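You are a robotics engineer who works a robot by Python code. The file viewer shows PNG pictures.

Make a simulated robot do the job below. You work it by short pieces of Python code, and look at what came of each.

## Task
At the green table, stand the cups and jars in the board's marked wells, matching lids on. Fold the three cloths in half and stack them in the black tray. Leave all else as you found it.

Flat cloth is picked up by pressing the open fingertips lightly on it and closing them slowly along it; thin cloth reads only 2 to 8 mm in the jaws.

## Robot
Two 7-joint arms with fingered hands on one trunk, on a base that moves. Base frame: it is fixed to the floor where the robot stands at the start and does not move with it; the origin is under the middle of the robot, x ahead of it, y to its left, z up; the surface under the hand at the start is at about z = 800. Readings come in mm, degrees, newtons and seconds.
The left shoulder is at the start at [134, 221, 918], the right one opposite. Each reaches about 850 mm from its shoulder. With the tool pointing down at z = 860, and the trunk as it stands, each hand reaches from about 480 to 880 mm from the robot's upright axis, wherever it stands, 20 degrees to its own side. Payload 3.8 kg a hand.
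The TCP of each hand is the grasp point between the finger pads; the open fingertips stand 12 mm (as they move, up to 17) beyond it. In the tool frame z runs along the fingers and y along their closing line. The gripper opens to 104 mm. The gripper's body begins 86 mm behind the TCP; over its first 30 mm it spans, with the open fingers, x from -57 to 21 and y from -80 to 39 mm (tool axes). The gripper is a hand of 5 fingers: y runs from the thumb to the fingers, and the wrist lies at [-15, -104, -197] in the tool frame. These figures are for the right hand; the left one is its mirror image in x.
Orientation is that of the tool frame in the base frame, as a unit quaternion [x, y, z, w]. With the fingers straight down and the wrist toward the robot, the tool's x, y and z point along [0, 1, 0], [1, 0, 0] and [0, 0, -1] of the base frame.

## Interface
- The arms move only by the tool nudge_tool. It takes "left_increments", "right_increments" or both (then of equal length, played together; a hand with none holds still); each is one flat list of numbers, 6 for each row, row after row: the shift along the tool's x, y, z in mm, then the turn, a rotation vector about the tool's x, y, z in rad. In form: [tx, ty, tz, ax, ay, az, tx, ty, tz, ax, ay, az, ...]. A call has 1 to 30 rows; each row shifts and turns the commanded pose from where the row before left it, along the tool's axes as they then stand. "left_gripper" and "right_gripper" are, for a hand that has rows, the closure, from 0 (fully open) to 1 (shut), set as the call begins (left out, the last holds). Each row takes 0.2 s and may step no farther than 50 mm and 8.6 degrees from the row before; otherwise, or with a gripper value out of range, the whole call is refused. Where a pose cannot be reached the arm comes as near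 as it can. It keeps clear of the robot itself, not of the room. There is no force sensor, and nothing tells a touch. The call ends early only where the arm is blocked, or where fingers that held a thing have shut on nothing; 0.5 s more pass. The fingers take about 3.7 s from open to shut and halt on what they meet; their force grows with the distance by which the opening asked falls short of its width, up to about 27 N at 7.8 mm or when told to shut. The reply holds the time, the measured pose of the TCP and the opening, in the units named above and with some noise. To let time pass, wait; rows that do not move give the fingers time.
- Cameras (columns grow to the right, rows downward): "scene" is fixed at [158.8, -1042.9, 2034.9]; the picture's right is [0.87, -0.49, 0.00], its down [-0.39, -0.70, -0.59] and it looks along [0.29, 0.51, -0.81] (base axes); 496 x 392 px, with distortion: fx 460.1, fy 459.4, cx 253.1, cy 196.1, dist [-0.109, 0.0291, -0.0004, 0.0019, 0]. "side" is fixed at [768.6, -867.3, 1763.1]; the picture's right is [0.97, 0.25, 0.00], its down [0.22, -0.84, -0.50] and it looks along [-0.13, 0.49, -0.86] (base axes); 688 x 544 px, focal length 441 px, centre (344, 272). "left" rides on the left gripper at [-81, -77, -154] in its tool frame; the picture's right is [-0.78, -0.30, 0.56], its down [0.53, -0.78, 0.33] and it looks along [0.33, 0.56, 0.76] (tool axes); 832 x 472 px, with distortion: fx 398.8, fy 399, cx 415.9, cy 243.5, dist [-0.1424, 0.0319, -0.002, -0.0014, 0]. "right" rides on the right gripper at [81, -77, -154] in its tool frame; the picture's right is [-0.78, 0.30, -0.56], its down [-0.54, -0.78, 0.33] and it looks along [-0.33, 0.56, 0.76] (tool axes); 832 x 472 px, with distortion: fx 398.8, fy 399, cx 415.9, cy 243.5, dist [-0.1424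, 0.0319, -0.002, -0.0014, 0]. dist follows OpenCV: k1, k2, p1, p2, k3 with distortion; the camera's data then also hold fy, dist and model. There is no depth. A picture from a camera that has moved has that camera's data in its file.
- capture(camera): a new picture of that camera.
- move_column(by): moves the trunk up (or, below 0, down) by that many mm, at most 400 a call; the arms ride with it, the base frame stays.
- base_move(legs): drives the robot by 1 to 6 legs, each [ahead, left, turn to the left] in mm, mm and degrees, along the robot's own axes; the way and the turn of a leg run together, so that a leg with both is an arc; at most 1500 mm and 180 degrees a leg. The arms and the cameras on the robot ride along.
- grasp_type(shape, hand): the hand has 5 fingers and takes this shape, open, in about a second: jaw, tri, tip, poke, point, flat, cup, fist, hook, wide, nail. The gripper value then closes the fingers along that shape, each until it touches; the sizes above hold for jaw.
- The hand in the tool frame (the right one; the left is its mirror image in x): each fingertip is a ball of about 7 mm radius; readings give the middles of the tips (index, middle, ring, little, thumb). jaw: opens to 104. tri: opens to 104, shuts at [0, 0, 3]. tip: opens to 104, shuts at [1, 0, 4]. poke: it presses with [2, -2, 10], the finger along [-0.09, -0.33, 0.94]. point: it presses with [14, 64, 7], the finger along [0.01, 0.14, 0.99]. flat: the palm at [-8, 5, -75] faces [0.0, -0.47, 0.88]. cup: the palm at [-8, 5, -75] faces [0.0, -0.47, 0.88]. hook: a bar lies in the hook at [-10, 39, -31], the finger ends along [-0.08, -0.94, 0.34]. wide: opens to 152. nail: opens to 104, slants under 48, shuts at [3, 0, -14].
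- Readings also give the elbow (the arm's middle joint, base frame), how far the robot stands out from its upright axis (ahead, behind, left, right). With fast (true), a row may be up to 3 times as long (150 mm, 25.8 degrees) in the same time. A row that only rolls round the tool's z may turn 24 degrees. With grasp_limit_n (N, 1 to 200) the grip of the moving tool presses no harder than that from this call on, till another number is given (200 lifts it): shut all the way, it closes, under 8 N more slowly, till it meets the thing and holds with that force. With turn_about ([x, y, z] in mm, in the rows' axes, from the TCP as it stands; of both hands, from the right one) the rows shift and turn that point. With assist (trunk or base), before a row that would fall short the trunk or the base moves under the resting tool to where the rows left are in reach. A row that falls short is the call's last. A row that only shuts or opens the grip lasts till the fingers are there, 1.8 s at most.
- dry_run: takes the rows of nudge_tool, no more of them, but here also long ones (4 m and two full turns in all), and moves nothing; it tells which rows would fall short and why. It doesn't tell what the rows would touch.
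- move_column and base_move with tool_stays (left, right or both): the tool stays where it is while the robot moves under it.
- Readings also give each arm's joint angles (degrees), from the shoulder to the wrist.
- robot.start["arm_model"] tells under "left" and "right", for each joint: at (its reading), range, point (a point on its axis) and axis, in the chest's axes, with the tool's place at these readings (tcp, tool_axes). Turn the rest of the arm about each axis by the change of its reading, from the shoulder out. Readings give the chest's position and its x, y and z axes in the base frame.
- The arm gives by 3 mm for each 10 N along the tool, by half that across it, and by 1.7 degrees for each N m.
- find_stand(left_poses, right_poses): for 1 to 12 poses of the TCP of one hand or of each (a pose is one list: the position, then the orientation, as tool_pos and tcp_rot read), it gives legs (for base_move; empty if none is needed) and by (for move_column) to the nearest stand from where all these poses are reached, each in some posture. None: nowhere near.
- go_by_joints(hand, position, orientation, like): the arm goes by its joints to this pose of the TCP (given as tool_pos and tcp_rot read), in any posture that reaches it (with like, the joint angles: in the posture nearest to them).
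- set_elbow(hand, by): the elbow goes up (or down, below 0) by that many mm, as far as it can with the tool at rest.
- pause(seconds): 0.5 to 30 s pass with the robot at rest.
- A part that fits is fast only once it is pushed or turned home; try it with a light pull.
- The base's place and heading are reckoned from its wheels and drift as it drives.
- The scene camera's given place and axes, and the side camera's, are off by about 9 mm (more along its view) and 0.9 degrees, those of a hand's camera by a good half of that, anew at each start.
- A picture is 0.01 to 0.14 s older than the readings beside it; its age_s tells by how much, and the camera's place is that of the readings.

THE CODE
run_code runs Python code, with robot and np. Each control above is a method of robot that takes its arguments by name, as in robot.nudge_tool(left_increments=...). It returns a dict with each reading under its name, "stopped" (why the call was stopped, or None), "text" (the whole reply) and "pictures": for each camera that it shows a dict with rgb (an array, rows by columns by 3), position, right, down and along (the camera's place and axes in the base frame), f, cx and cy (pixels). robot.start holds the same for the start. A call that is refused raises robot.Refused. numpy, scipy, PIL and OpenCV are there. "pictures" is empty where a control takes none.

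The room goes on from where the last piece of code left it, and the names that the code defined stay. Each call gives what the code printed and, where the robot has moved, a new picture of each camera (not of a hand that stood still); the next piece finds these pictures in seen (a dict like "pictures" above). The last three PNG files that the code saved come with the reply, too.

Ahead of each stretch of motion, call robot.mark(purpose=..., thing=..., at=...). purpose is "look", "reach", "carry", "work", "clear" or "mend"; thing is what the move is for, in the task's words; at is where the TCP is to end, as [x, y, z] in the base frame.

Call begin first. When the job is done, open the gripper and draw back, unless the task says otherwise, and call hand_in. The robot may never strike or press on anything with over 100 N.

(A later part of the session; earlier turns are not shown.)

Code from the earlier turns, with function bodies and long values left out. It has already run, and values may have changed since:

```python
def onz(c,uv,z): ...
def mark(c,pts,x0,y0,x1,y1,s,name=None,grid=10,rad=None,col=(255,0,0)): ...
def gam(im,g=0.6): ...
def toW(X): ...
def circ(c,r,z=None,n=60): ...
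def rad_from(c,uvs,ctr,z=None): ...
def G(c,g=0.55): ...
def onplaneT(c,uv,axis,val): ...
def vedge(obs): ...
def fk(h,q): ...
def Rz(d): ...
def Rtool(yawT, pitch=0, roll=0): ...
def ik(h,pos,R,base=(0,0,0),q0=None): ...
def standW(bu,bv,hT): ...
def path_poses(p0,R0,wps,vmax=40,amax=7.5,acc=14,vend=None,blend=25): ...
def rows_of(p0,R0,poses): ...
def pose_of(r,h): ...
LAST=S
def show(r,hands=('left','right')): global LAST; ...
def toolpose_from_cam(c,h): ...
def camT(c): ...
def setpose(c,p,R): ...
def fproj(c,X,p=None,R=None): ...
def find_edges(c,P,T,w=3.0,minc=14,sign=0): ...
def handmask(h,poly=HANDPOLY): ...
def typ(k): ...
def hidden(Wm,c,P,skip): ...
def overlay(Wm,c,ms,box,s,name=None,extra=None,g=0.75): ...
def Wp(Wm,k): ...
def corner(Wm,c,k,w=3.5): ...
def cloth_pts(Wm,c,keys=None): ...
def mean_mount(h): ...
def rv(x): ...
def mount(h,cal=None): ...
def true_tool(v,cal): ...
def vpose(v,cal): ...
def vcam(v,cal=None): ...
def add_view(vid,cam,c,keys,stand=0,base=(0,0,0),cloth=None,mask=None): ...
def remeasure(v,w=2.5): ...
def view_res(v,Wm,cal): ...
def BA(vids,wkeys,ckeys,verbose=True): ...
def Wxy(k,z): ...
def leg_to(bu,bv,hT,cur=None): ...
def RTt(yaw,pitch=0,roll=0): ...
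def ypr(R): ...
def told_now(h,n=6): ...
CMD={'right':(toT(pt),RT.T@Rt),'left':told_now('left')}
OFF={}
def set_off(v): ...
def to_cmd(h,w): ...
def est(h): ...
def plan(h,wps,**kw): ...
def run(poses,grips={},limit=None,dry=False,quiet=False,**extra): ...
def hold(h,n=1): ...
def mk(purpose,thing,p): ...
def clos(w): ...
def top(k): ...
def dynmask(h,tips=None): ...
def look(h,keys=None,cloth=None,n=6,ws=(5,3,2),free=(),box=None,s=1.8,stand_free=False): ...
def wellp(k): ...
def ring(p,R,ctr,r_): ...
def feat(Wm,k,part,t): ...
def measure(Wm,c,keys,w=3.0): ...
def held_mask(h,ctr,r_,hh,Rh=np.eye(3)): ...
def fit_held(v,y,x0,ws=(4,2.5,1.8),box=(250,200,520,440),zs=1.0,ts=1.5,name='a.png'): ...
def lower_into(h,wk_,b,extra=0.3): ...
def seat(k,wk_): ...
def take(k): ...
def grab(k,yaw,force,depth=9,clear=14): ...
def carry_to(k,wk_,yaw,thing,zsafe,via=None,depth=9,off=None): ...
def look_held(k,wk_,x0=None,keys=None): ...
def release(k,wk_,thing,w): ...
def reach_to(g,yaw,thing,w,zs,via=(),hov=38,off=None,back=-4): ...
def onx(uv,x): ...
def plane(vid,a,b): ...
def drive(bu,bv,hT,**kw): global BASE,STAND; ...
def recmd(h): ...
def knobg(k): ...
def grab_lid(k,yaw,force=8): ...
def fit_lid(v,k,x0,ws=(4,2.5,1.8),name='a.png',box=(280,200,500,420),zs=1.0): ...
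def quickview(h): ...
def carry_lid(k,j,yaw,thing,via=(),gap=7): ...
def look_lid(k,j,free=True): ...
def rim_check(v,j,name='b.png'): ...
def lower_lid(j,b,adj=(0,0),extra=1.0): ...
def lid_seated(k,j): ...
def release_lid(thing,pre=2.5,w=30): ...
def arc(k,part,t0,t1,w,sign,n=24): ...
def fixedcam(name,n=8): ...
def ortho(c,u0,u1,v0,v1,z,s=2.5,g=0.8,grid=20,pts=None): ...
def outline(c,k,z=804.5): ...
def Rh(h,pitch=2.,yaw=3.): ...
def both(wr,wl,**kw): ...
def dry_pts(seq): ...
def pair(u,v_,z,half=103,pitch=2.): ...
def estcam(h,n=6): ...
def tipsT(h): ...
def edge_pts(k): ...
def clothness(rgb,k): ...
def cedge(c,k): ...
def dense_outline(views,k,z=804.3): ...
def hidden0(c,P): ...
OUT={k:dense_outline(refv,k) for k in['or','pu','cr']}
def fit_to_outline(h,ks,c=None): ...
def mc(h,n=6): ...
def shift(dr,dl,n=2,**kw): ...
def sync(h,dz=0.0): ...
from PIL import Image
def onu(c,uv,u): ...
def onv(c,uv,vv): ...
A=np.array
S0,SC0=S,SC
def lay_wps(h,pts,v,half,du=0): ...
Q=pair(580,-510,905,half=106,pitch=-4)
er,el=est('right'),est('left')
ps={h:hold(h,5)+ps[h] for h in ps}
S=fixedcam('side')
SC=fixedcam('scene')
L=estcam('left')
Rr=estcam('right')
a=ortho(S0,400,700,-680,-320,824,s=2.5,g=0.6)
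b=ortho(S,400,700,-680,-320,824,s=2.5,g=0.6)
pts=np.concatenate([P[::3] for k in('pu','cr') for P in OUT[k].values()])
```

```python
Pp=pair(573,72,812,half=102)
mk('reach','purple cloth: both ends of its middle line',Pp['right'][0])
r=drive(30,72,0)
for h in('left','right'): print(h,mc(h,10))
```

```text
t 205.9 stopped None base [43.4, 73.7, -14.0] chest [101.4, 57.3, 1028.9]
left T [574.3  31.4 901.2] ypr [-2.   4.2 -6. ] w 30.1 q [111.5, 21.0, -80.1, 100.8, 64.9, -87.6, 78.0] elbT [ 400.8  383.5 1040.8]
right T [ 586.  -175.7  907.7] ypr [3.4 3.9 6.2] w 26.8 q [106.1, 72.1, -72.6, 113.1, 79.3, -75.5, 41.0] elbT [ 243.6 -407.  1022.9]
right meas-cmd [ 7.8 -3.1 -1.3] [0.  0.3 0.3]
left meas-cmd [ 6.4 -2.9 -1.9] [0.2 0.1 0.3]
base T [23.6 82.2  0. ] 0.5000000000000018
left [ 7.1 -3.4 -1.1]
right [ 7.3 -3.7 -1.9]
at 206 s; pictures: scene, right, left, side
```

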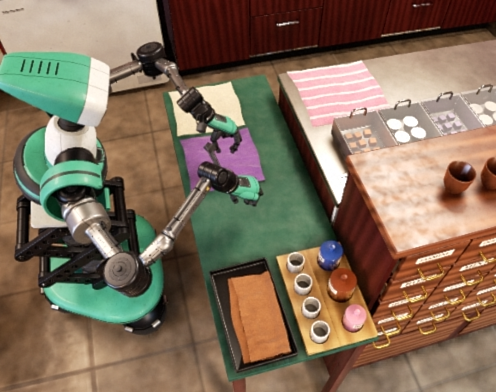

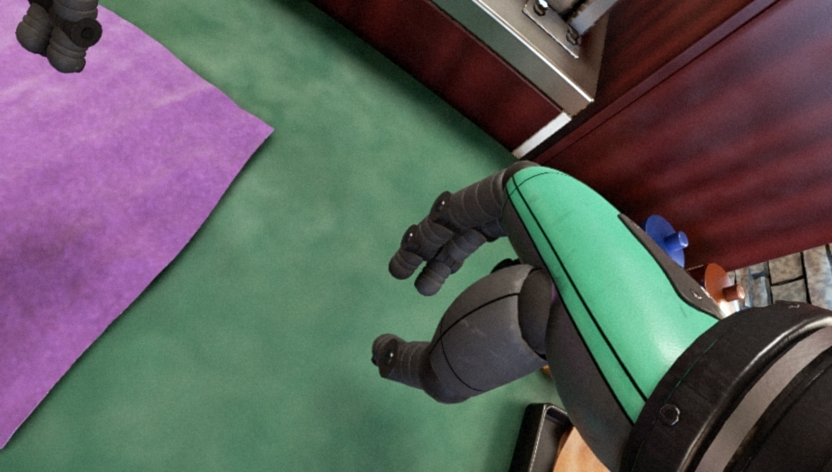

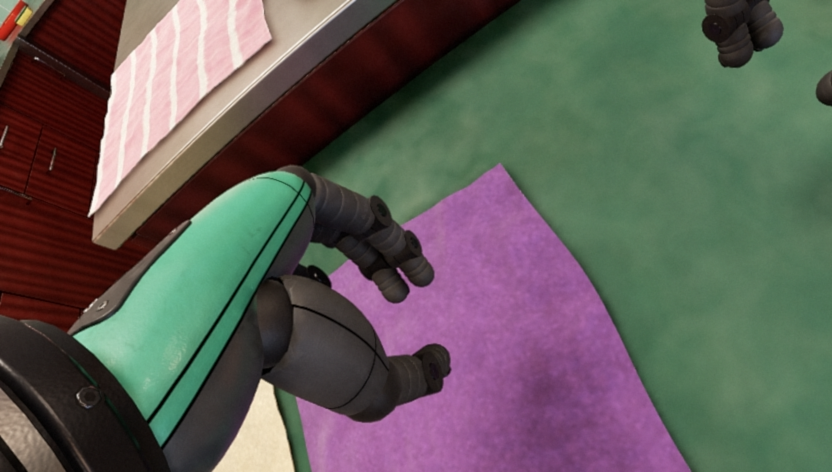

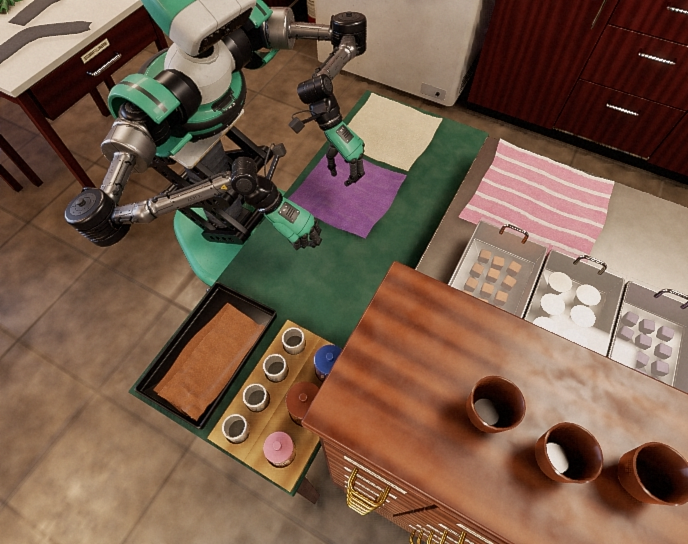

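```python
for h in('left','right'):
    p,R=told_now(h,10); CMD[h]=(p-[1.0,0.5,-1.3],CMD[h][1])
for h in('left','right'): dt,_=fit_to_outline(h,['pu'])
Q=pair(573,72,850,half=102)
ps=both([(Q['right'][0]+[0,-15,25],Q['right'][1],25),Q['right']],[(Q['left'][0]+[0,-15,25],Q['left'][1],25),Q['left']],vmax=32,acc=10,vend=7)
r=run(ps,grips={'right':clos(58),'left':clos(58)})
CAMS={}
for h in('left','right'):
    dt,CAMS[h]=fit_to_outline(h,['pu']); print(h,OFF[h][0],mc(h,10)); print(np.array(LAST[h+'_fingertips'])[[0,1,4]])
pts=edge_pts('pu')[::3]
Image.fromarray(np.hstack([ortho(CAMS[h],420,720,-90,240,804.3,s=2.4,g=0.8,pts=pts) for h in('left','right')])).save('a.png')
```

```text
left [0, 15, 10, 38] cam shift [-5.1 -3.8  2.7  0.   0.1  0.3] tcp shift [-5.7 -3.4  2.6] res 0.22
right [0, 26, 0, 40] cam shift [ 1.6  4.7 -0.5  0.  -0.   0.1] tcp shift [ 1.8  4.9 -0.5] res 0.27
t 208.2 stopped None base [43.5, 74.1, -13.9] chest [102.2, 58.8, 1028.3]
right T [576.4 -21.8 853.4] ypr [ 3.2 -2.1  6.2] w 58.3 q [102.4, 54.3, -79.4, 122.5, 57.1, -75.8, 69.6] elbT [ 319.4 -356.6 1003.9]
left T [566.  176.9 846.8] ypr [-2.6 -1.6 -6.3] w 56.4 q [103.7, 51.5, -81.9, 122.9, 56.5, -76.4, 72.7] elbT [ 322.1  515.9 1007.1]
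   right rows 9 meas-cmd [ 0.6  3.3 -0.6] [-0.   0.2  0.6] w 58.3
   left rows 9 meas-cmd [-0.9  2.9 -1.3] [-0.   0.3  0.1] w 56.4
left [0, 37, 11, 14] cam shift [-3.9  1.3  1.8  0.   0.   0. ] tcp shift [-4.   1.3  1.8] res 0.43
left [6.  0.1 1.9] [-0.4  2.2 -0.8]
[[ -8.8  35.8   3.7]
 [  8.7  36.1   3.9]
 [  0.3 -36.9   2.7]]
right [1, 32, 20, 9] cam shift [-4.2  7.1  2.1  0.   0.2  0.1] tcp shift [-4.9  7.3  1.6] res 0.46
right [-2.9 -4.9 -4. ] [-0.3  2.6 -1.2]
[[  9.9  36.5   4.3]
 [ -9.   36.3   3.9]
 [ -0.2 -36.9   2.9]]
at 208 s; pictures: scene, right, left, side, a.png
```

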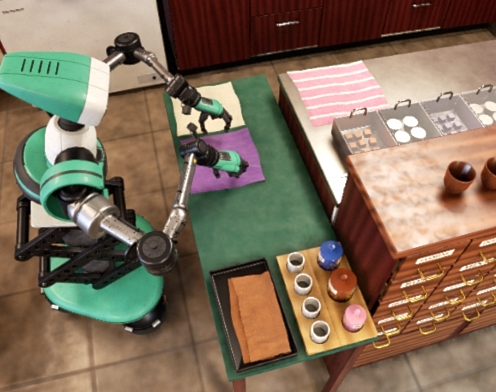

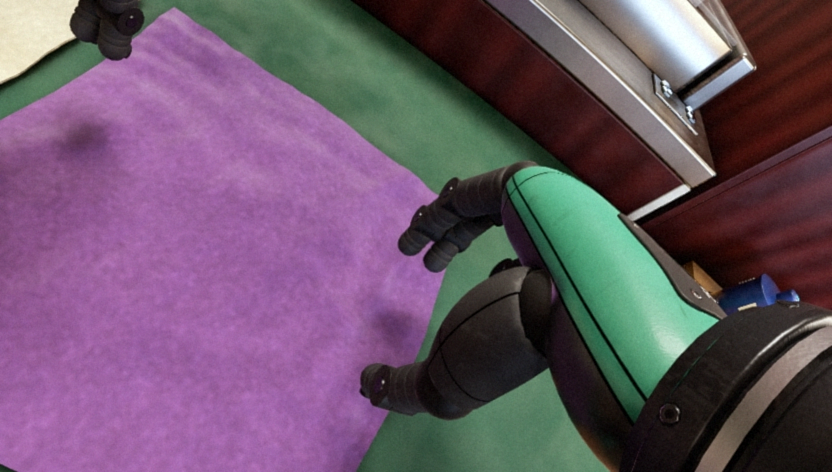

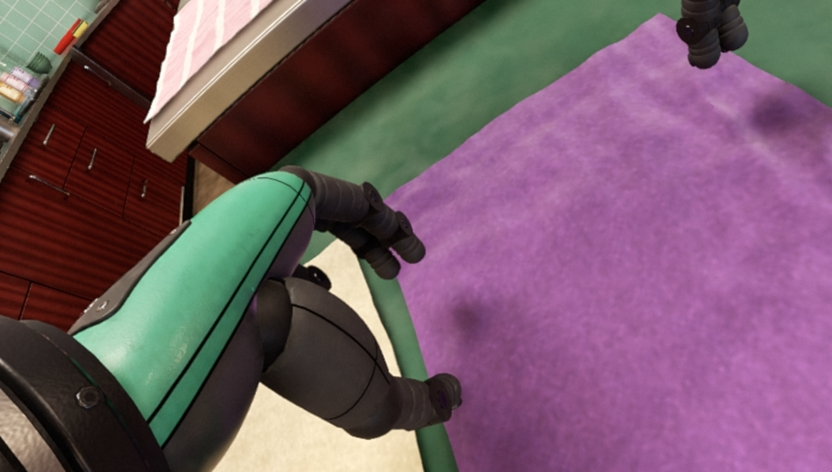

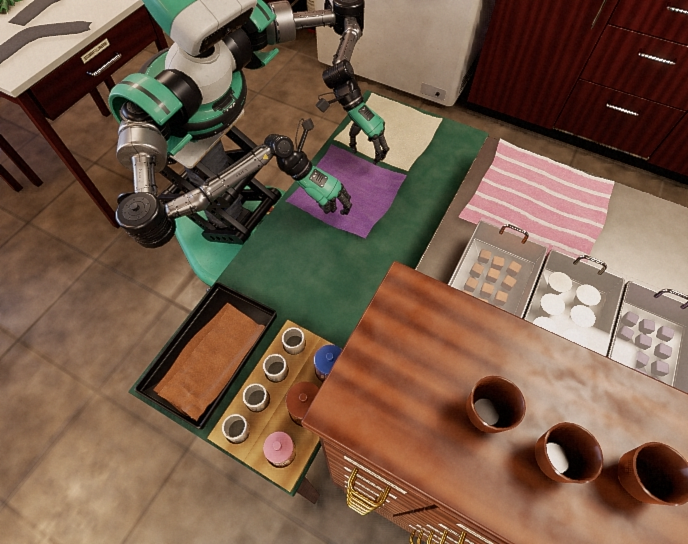

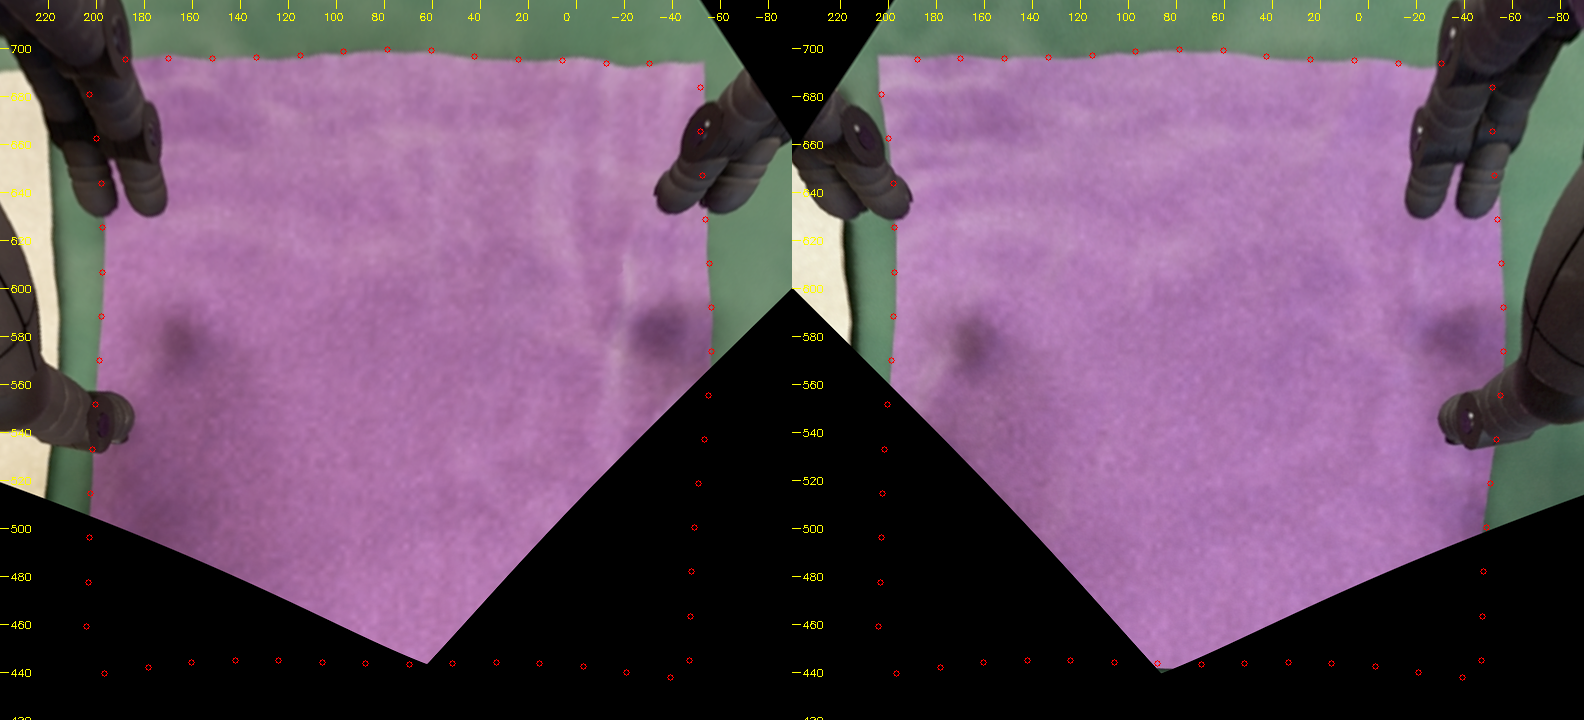

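```python
OFF['left']=(OFF['left'][0]+A([-4,1.3,1.8]),OFF['left'][1]); OFF['right']=(OFF['right'][0]+A([-4.9,7.3,1.6]),OFF['right'][1])
M0={h:mc(h,16) for h in('left','right')}; print(M0)
def pinchpose(u,v,z,half=102):
    return {'right':(A([u,v-half,z],float),RTt(2,0.5,5)),'left':(A([u,v+half,z],float),RTt(-2,0.5,-5))}
Q1=pinchpose(573,72,824); Q=pinchpose(573,72,811.5)
ps=both([(*Q1['right'],6),Q['right']],[(*Q1['left'],6),Q['left']],vmax=12,acc=6,vend=1.6)
r=run(ps)
for h in('left','right'): print(h,'give',mc(h,16)-M0[h]); print(tipsT(h)); print(np.array(LAST[h+'_fingertips'])[[0,1,4]])
```

```text
{'left': array([-0.4,  2.2, -0.8]), 'right': array([-0.3,  2.6, -1.2])}
t 210.0 stopped None base [43.5, 74.1, -13.9] chest [100.9, 59.2, 1028.7]
right T [581.4 -30.1 818. ] ypr [ 2.  -0.9  5. ] w 58.9 q [98.8, 54.0, -81.4, 120.8, 53.1, -74.2, 70.0] elbT [ 319.2 -355.4  990.9]
left T [570.3 175.7 808.6] ypr [-1.7 -0.4 -5. ] w 56.6 q [100.1, 49.6, -84.4, 120.8, 51.7, -75.4, 74.2] elbT [327.9 509.4 991.8]
   right rows 7 meas-cmd [0.6 2.3 4.1] [-0.2 -0.1  0.3] w 58.9
   left rows 7 meas-cmd [-0.7  3.1  0.8] [0.2 0.  0. ] w 56.6
left give [0.4 0.3 2.3]
[[608.5 163.7 808.9]
 [609.4 181.1 807.2]
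 [536.1 175.4 808.5]]
[[ -8.8  35.8   3.7]
 [  8.7  36.1   3.9]
 [  0.3 -36.9   2.7]]
right give [ 0.4 -0.9  4.6]
[[609.1 -18.5 808.4]
 [608.9 -37.9 808.8]
 [536.1 -31.2 808.3]]
[[  9.9  36.5   4.3]
 [ -9.4  35.6   2.2]
 [ -0.2 -36.9   2.9]]
at 210 s; pictures: scene, right, left, side
```

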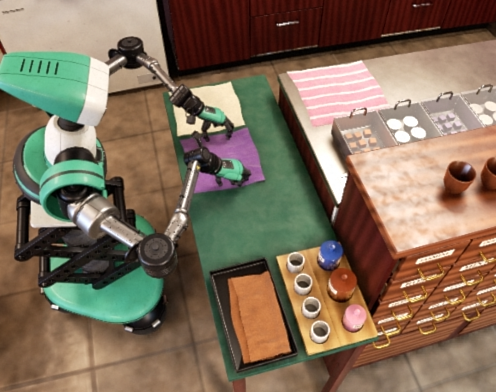

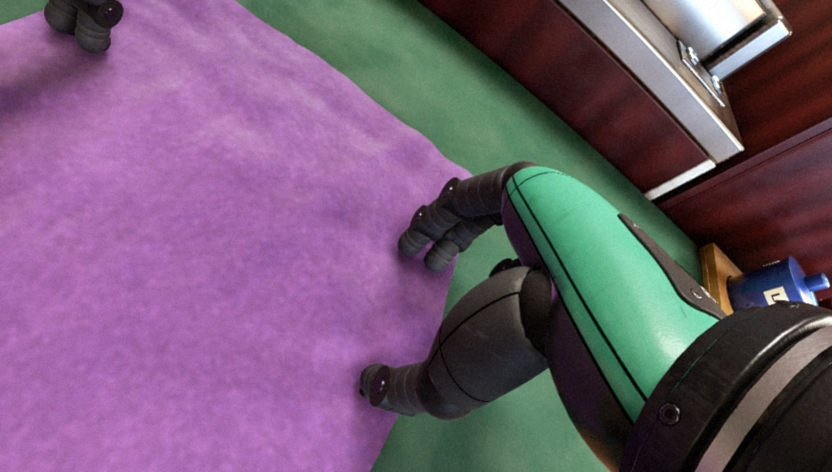

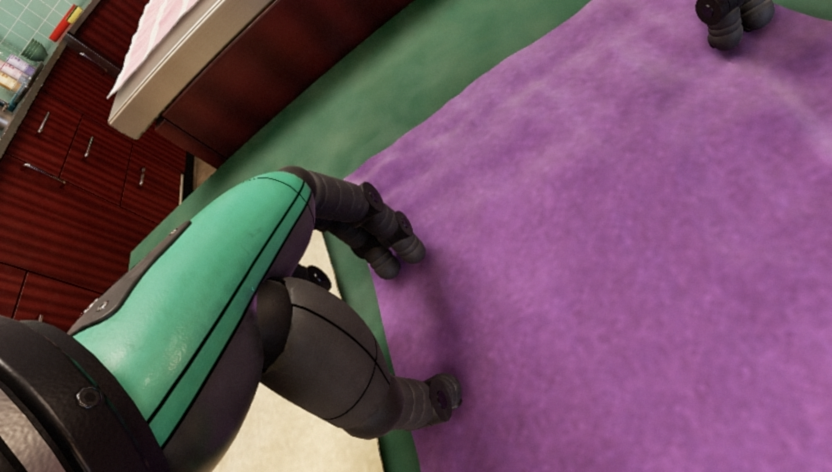

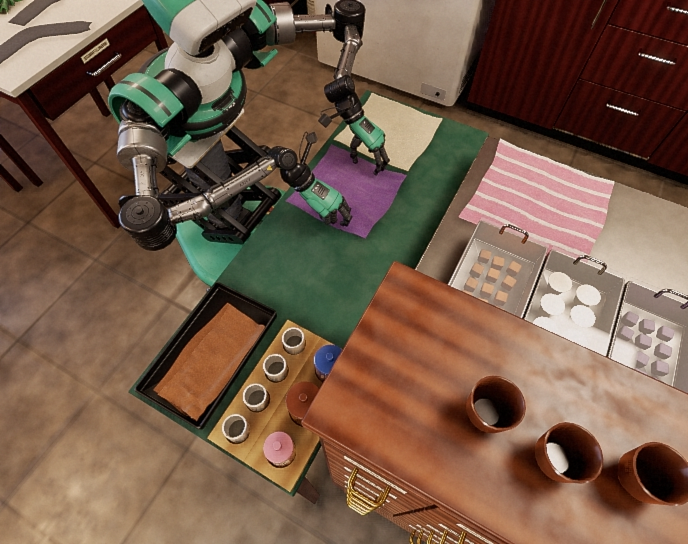

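```python
mk('work','purple cloth: pinch its middle line',Q['right'][0])
ps={'right':[(CMD['right'][0]+[0,0,1.3],CMD['right'][1])]*6,'left':[(CMD['left'][0]+[0,0,-0.9],CMD['left'][1])]*6}
r=run(ps,grips={'right':clos(25),'left':clos(25)},limit=20)
for h in('left','right'): print(h,'give',mc(h,16)-M0[h]); print(np.array(LAST[h+'_fingertips'])[[0,1,4]])
```

```text
t 211.8 stopped None base [43.5, 74.1, -13.9] chest [101.8, 59.2, 1028.4]
right T [580.7 -29.5 816.5] ypr [ 2.1 -0.8  5.1] w 18.1 q [98.7, 54.1, -81.5, 121.0, 53.2, -74.2, 70.1] elbT [ 319.3 -355.4  989.8]
left T [570.6 175.7 807. ] ypr [-1.7 -0.4 -5. ] w 13.6 q [99.9, 49.6, -84.4, 120.9, 51.5, -75.3, 74.3] elbT [328.  509.4 991.1]
   right rows 6 meas-cmd [-0.1  2.9  1.3] [-0.1 -0.   0.4] w 18.1
   left rows 6 meas-cmd [-0.4  3.   0.1] [0.2 0.  0. ] w 13.6
left give [0.6 0.2 1.8]
[[-8.   6.7  1.8]
 [ 9.1 10.3  1.4]
 [-1.1 -9.1  1.4]]
right give [-0.4 -0.6  1.9]
[[ 7.5  7.4  2.6]
 [-8.5 19.6  1.5]
 [ 1.4 -2.1 -2.1]]
at 212 s; pictures: scene, right, left, side
```

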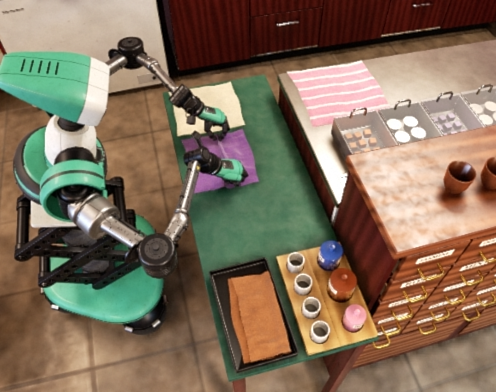

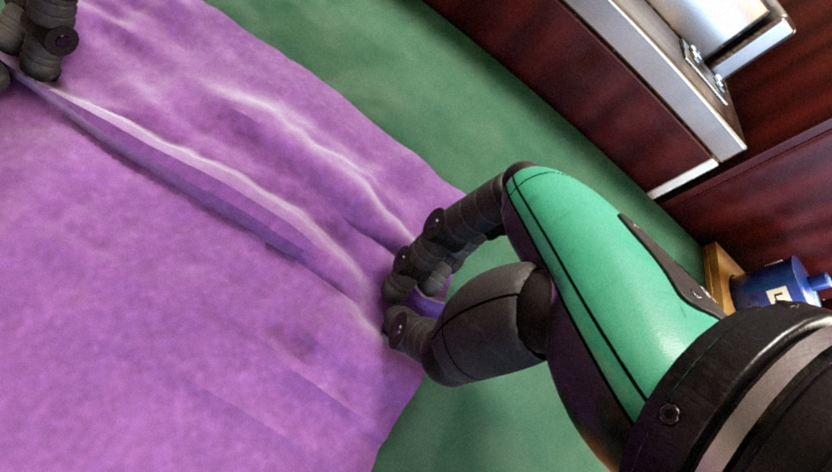

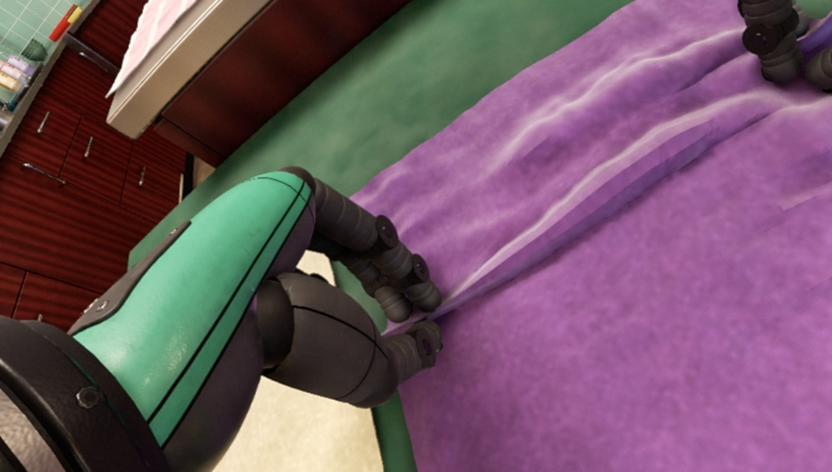

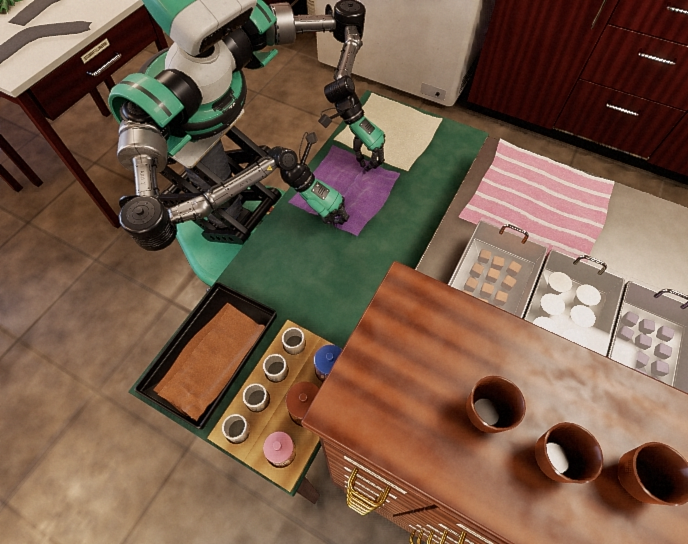

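```python
L=estcam('left',8); Rr=estcam('right',8); S=fixedcam('side')
im=[mark(Rr,None,300,200,500,400,4.5,grid=20),mark(L,None,632,0,832,200,4.5,grid=20)]
Image.fromarray(gam(np.hstack(im),0.7)).save('a.png')
im=[mark(L,None,330,200,530,400,4.5,grid=20),mark(Rr,None,0,0,200,200,4.5,grid=20)]
Image.fromarray(gam(np.hstack(im),0.7)).save('b.png')
pts=edge_pts('pu')[::3]
Image.fromarray(np.hstack([ortho(c,420,720,-90,240,804.3,s=1.9,g=0.8,pts=pts) for c in(L,Rr,S)])).save('c.png')
```

```text
at 212 s; pictures: a.png, b.png, c.png
```

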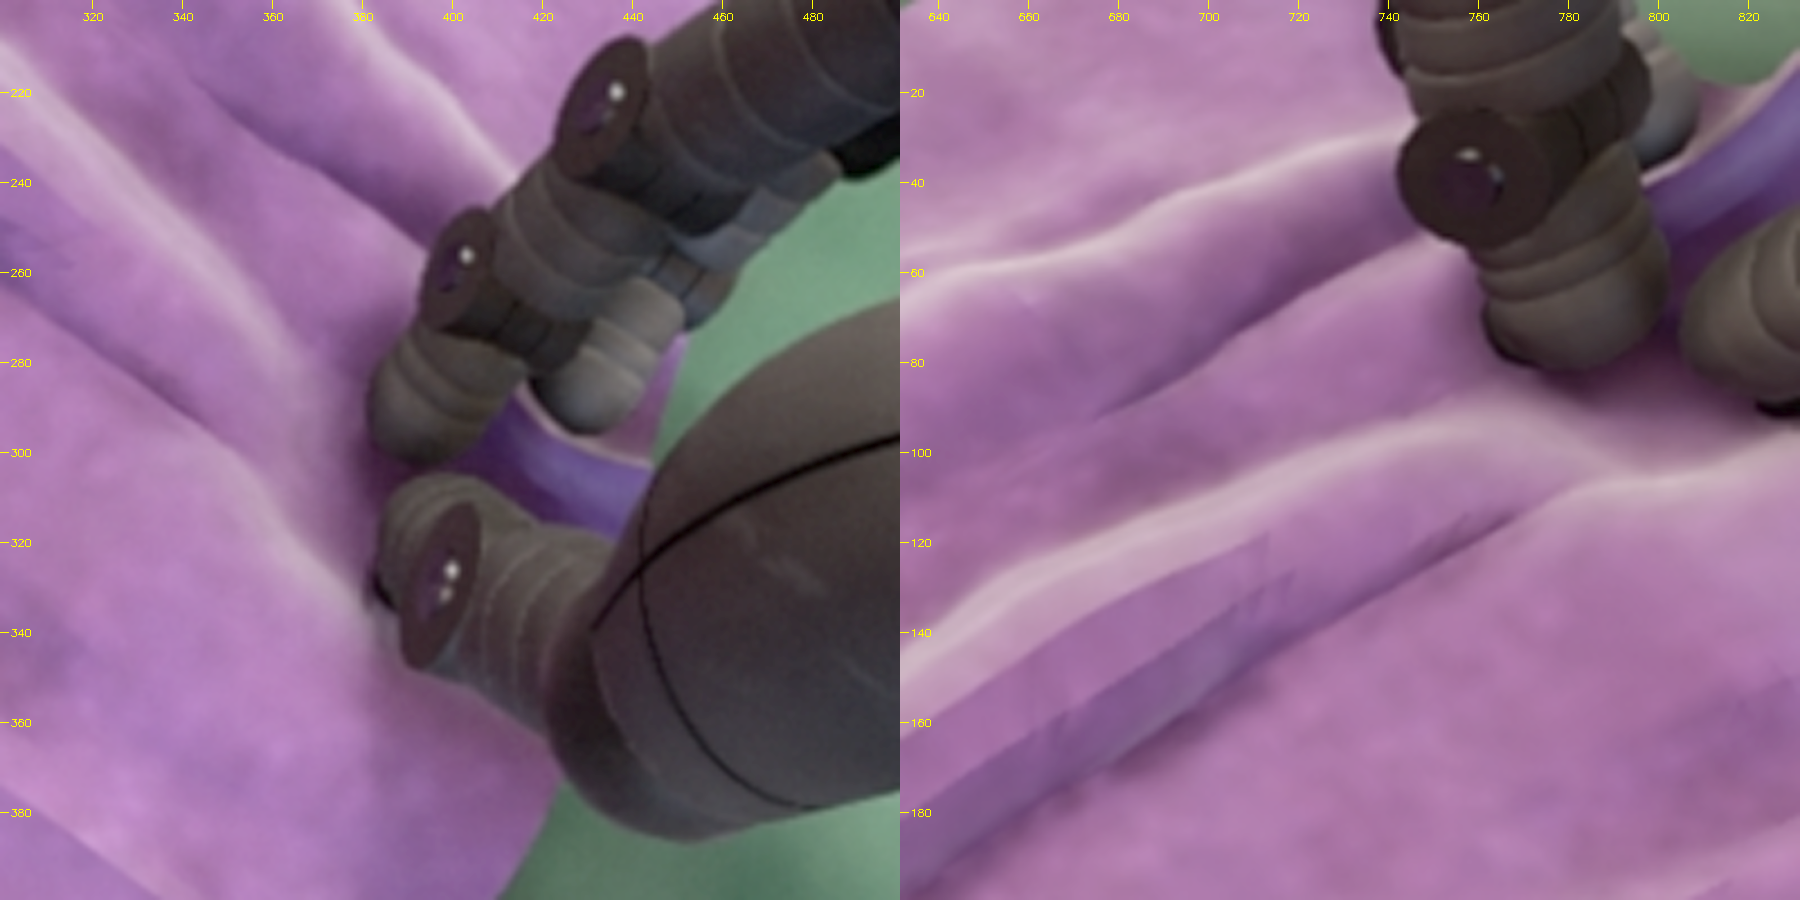

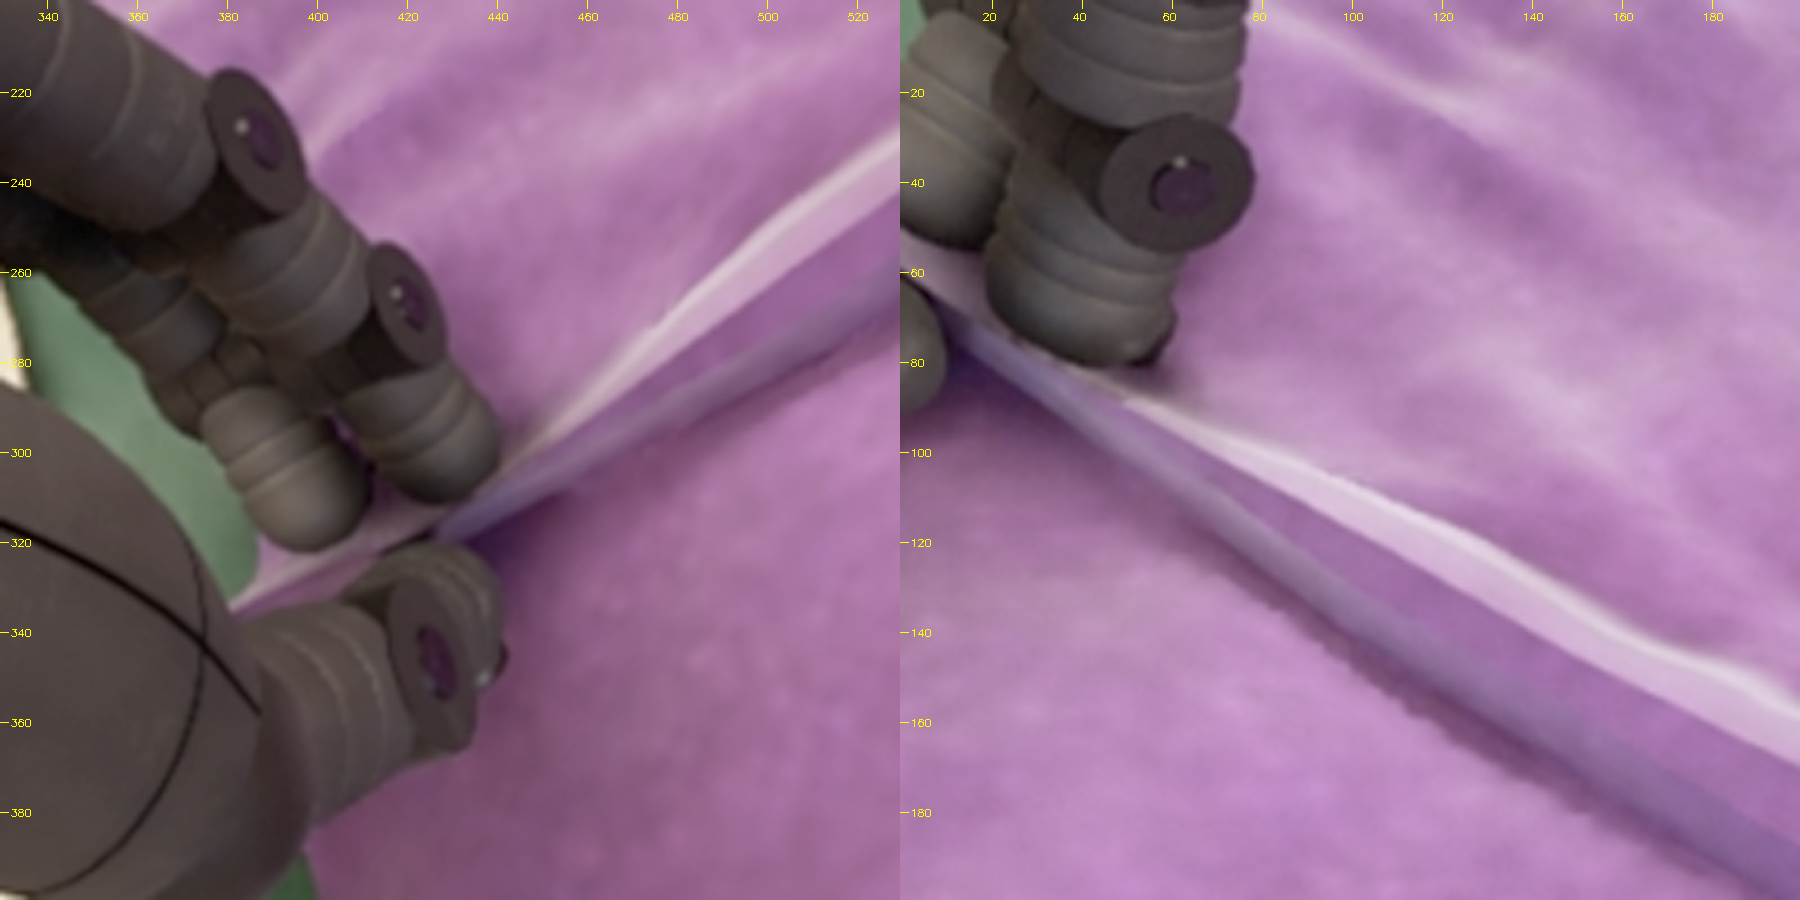

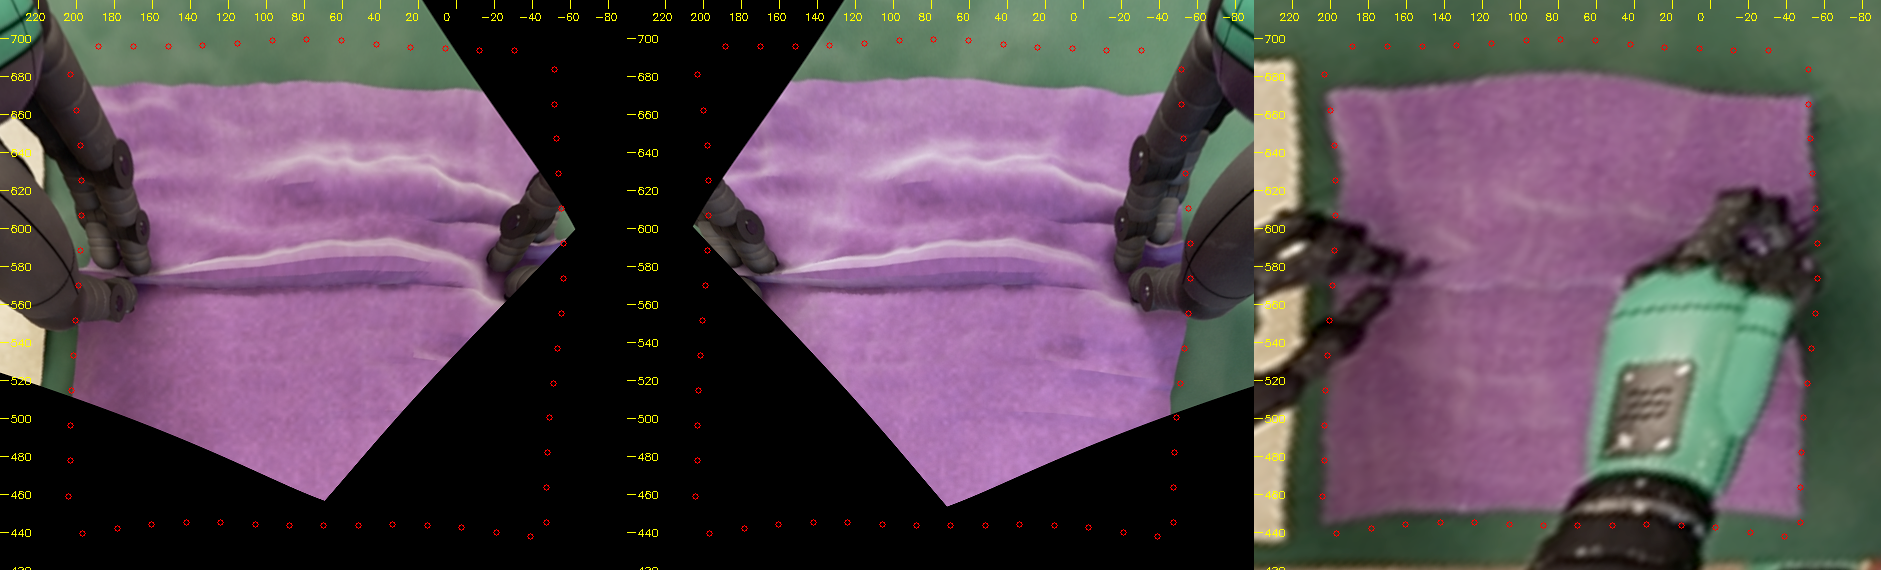

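```python
mk('mend','purple cloth: pinch again, wider and centred',Q['right'][0])
ps={h:[(CMD[h][0]+[0,0,z],CMD[h][1]) for z in(6,10,11,11,11,11,11,11)] for h in('left','right')}
r=run(ps,grips={'right':clos(74),'left':clos(74)},limit=200)
L=estcam('left',8); Rr=estcam('right',8); S=fixedcam('side'); SC=fixedcam('scene')
pts=edge_pts('pu')[::3]
Image.fromarray(np.vstack([np.hstack([ortho(c,420,720,-90,240,804.3,s=2.2,g=0.8,pts=pts) for c in cc]) for cc in((L,Rr),(S,SC))])).save('c.png')
for h in('left','right'): M0[h]=mc(h,16); print(h,M0[h]); print(tipsT(h))
```

```text
t 213.9 stopped None base [43.5, 74.1, -13.9] chest [101.5, 59.1, 1029.7]
left T [570.  176.1 816.4] ypr [-1.7 -0.3 -5. ] w 76.2 q [101.3, 49.7, -84.6, 121.0, 53.0, -75.7, 74.1] elbT [327.7 510.  998. ]
right T [581.2 -29.9 826.3] ypr [ 2.1 -0.6  5. ] w 74.8 q [99.4, 53.9, -80.7, 120.7, 54.6, -75.2, 69.4] elbT [ 320.1 -355.2  995. ]
   left rows 8 meas-cmd [-1.   3.5 -1.5] [0.3 0.1 0. ] w 76.2
   right rows 8 meas-cmd [0.5 2.4 0.1] [-0.2  0.2  0.4] w 74.8
left [-0.2  2.7 -0.9]
[[617.1 163.3 818.9]
 [617.9 180.9 817.5]
 [527.3 176.1 818. ]]
right [-0.1  2.1 -0.4]
[[618.3 -20.2 821. ]
 [617.5 -36.5 819.7]
 [527.7 -31.5 820.8]]
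at 214 s; pictures: scene, right, left, side, c.png
```

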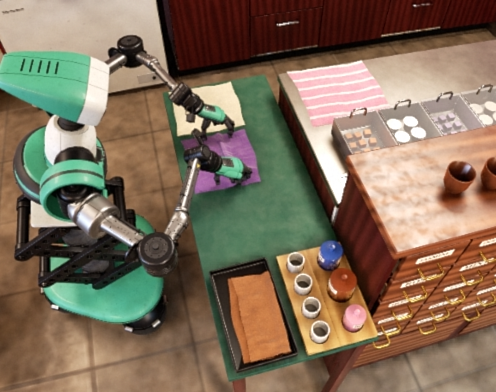

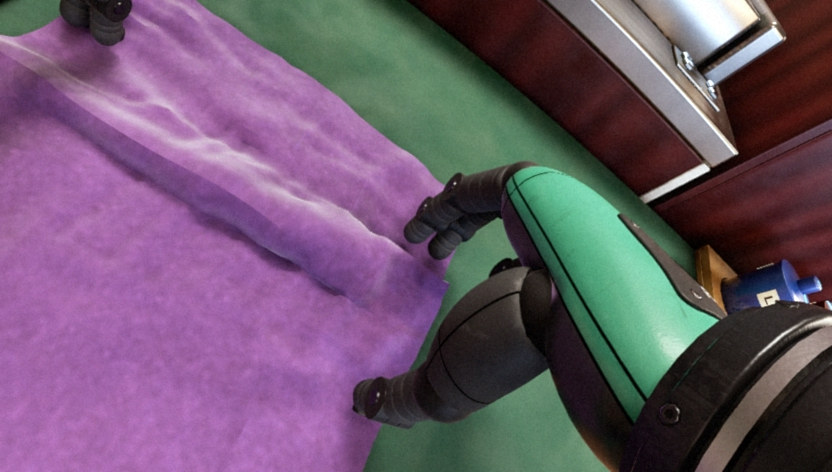

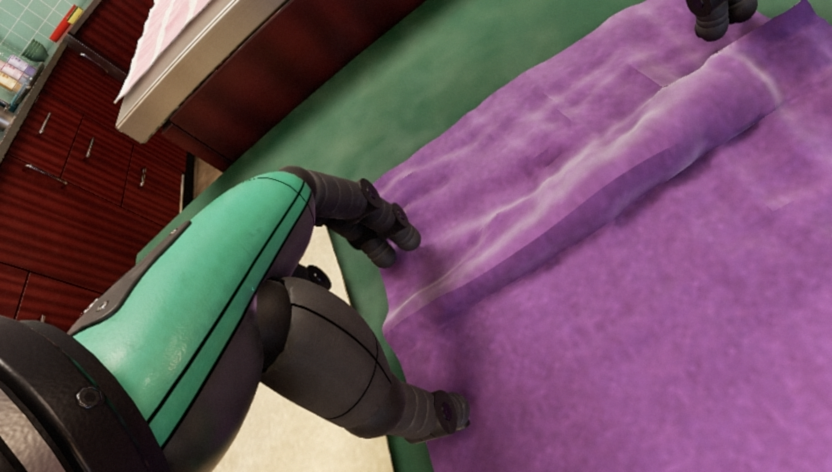

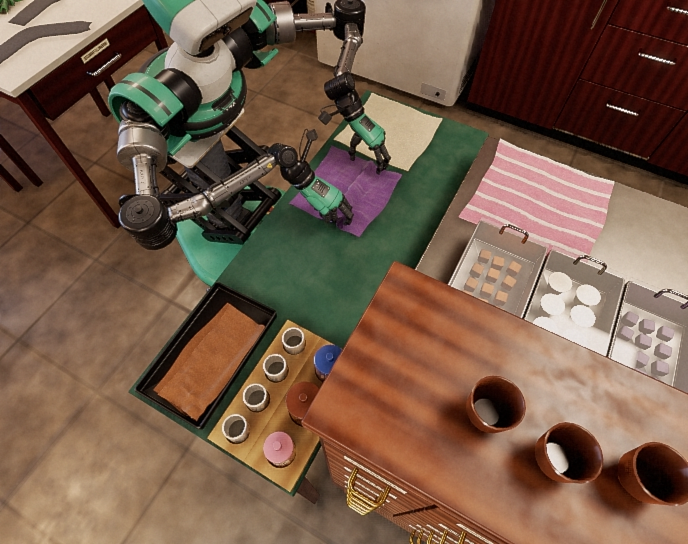

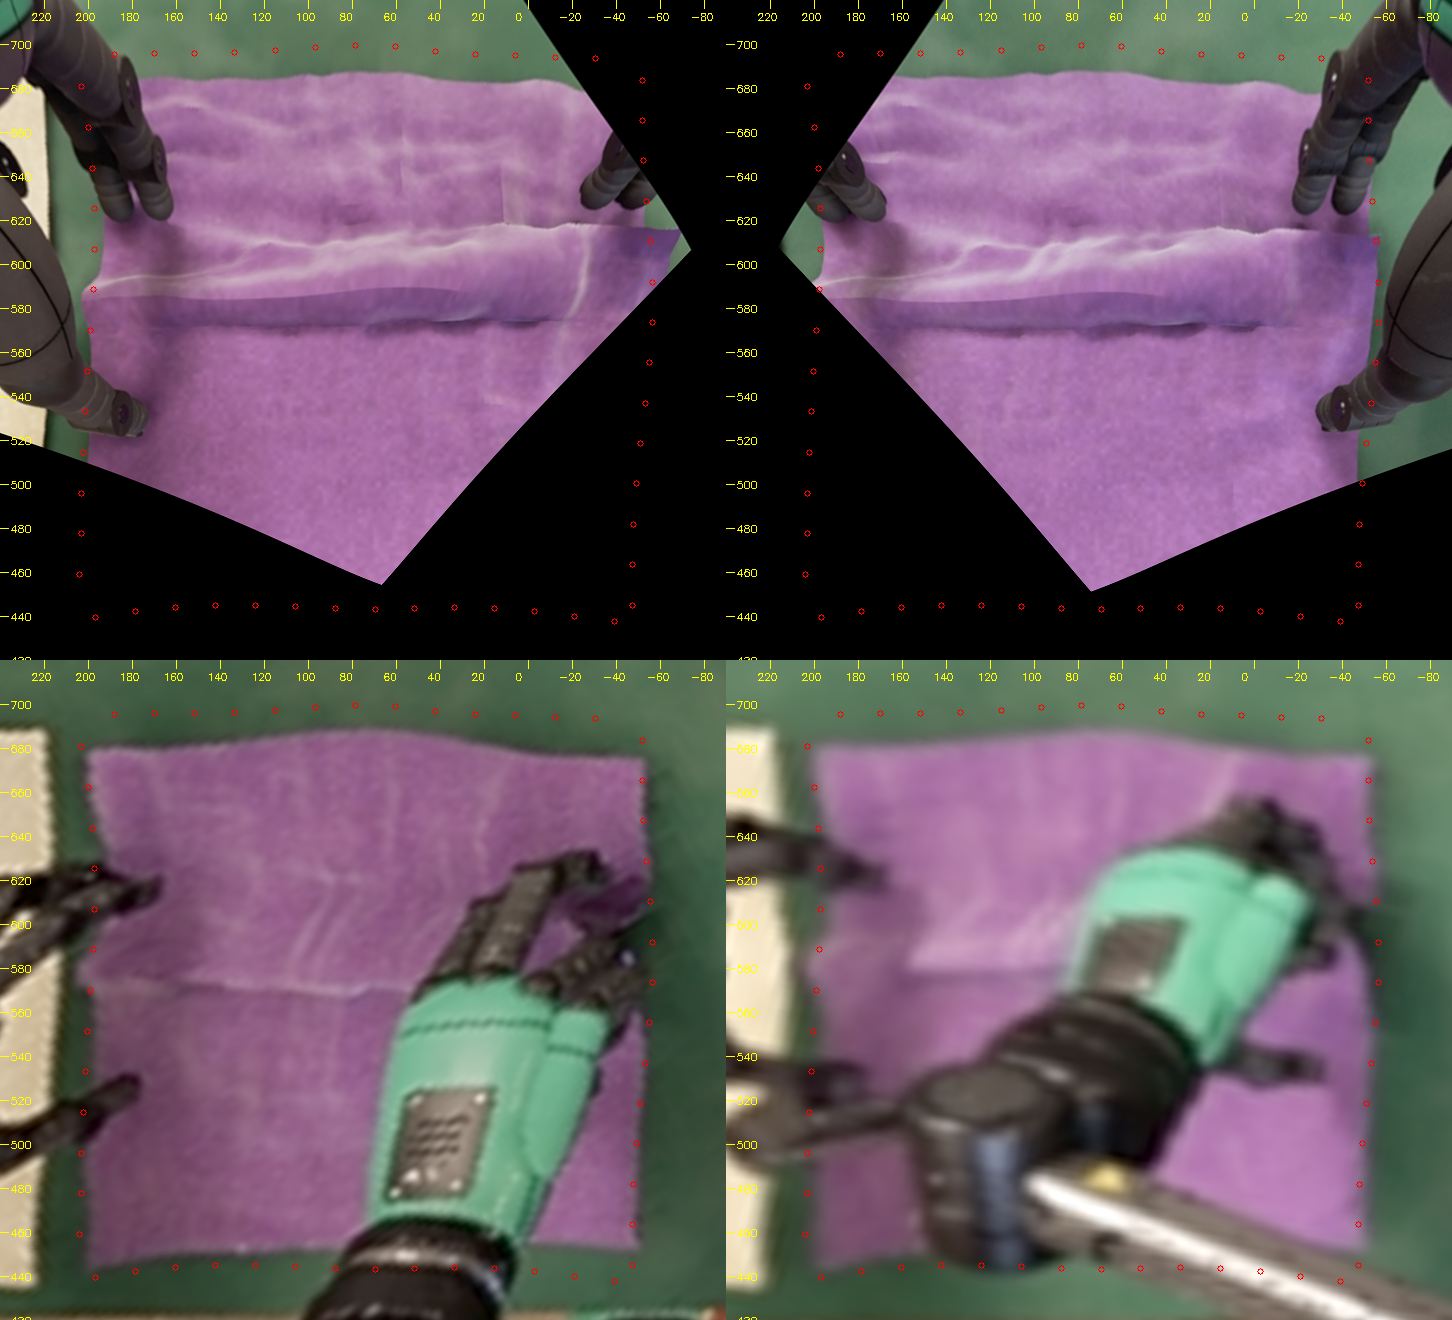

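```python
Rl_=RTt(-4,1.7,-3); pl=A([563,175,809.8])
ps={'left':plan('left',[(A([563,175,821.]),Rl_,4),(pl,Rl_)],vmax=6,acc=4,vend=1.5)}
ps['left']=ps['left']+[ps['left'][-1]]
d=run(ps,dry=True)
if 'every row' in d['text']:
    r=run(ps,grips={'left':clos(66)})
    print('give',mc('left',16)-M0['left']); print(np.array(LAST['left_fingertips'])[[0,1,4]]); print(tipsT('left'))
    L=estcam('left',8); S=fixedcam('side')
    Image.fromarray(np.hstack([ortho(c,420,720,-90,240,804.3,s=2.2,g=0.8,pts=tipsT('left')) for c in (L,S)])).save('c.png')
```

```text
6 rows; [('every row is in reach', '')]
t 215.6 stopped None base [43.5, 74.1, -13.9] chest [101.2, 59.0, 1029.8]
left T [561.2 175.9 809.1] ypr [-3.5 -1.2 -3.2] w 64.2 q [100.6, 50.2, -85.4, 123.1, 50.6, -76.0, 73.6] elbT [325.1 511.7 994.9]
   left rows 6 meas-cmd [0.3 2.3 3. ] [0.1 0.4 0.1] w 64.2
give [ 1.1 -1.   4.4]
[[ -8.4  40.8   4. ]
 [  9.1  40.3   4. ]
 [  0.  -39.7   2.5]]
[[603.2 163.6 807.5]
 [603.9 181.  806.5]
 [523.5 177.6 806.1]]
at 216 s; pictures: scene, left, side, c.png
```

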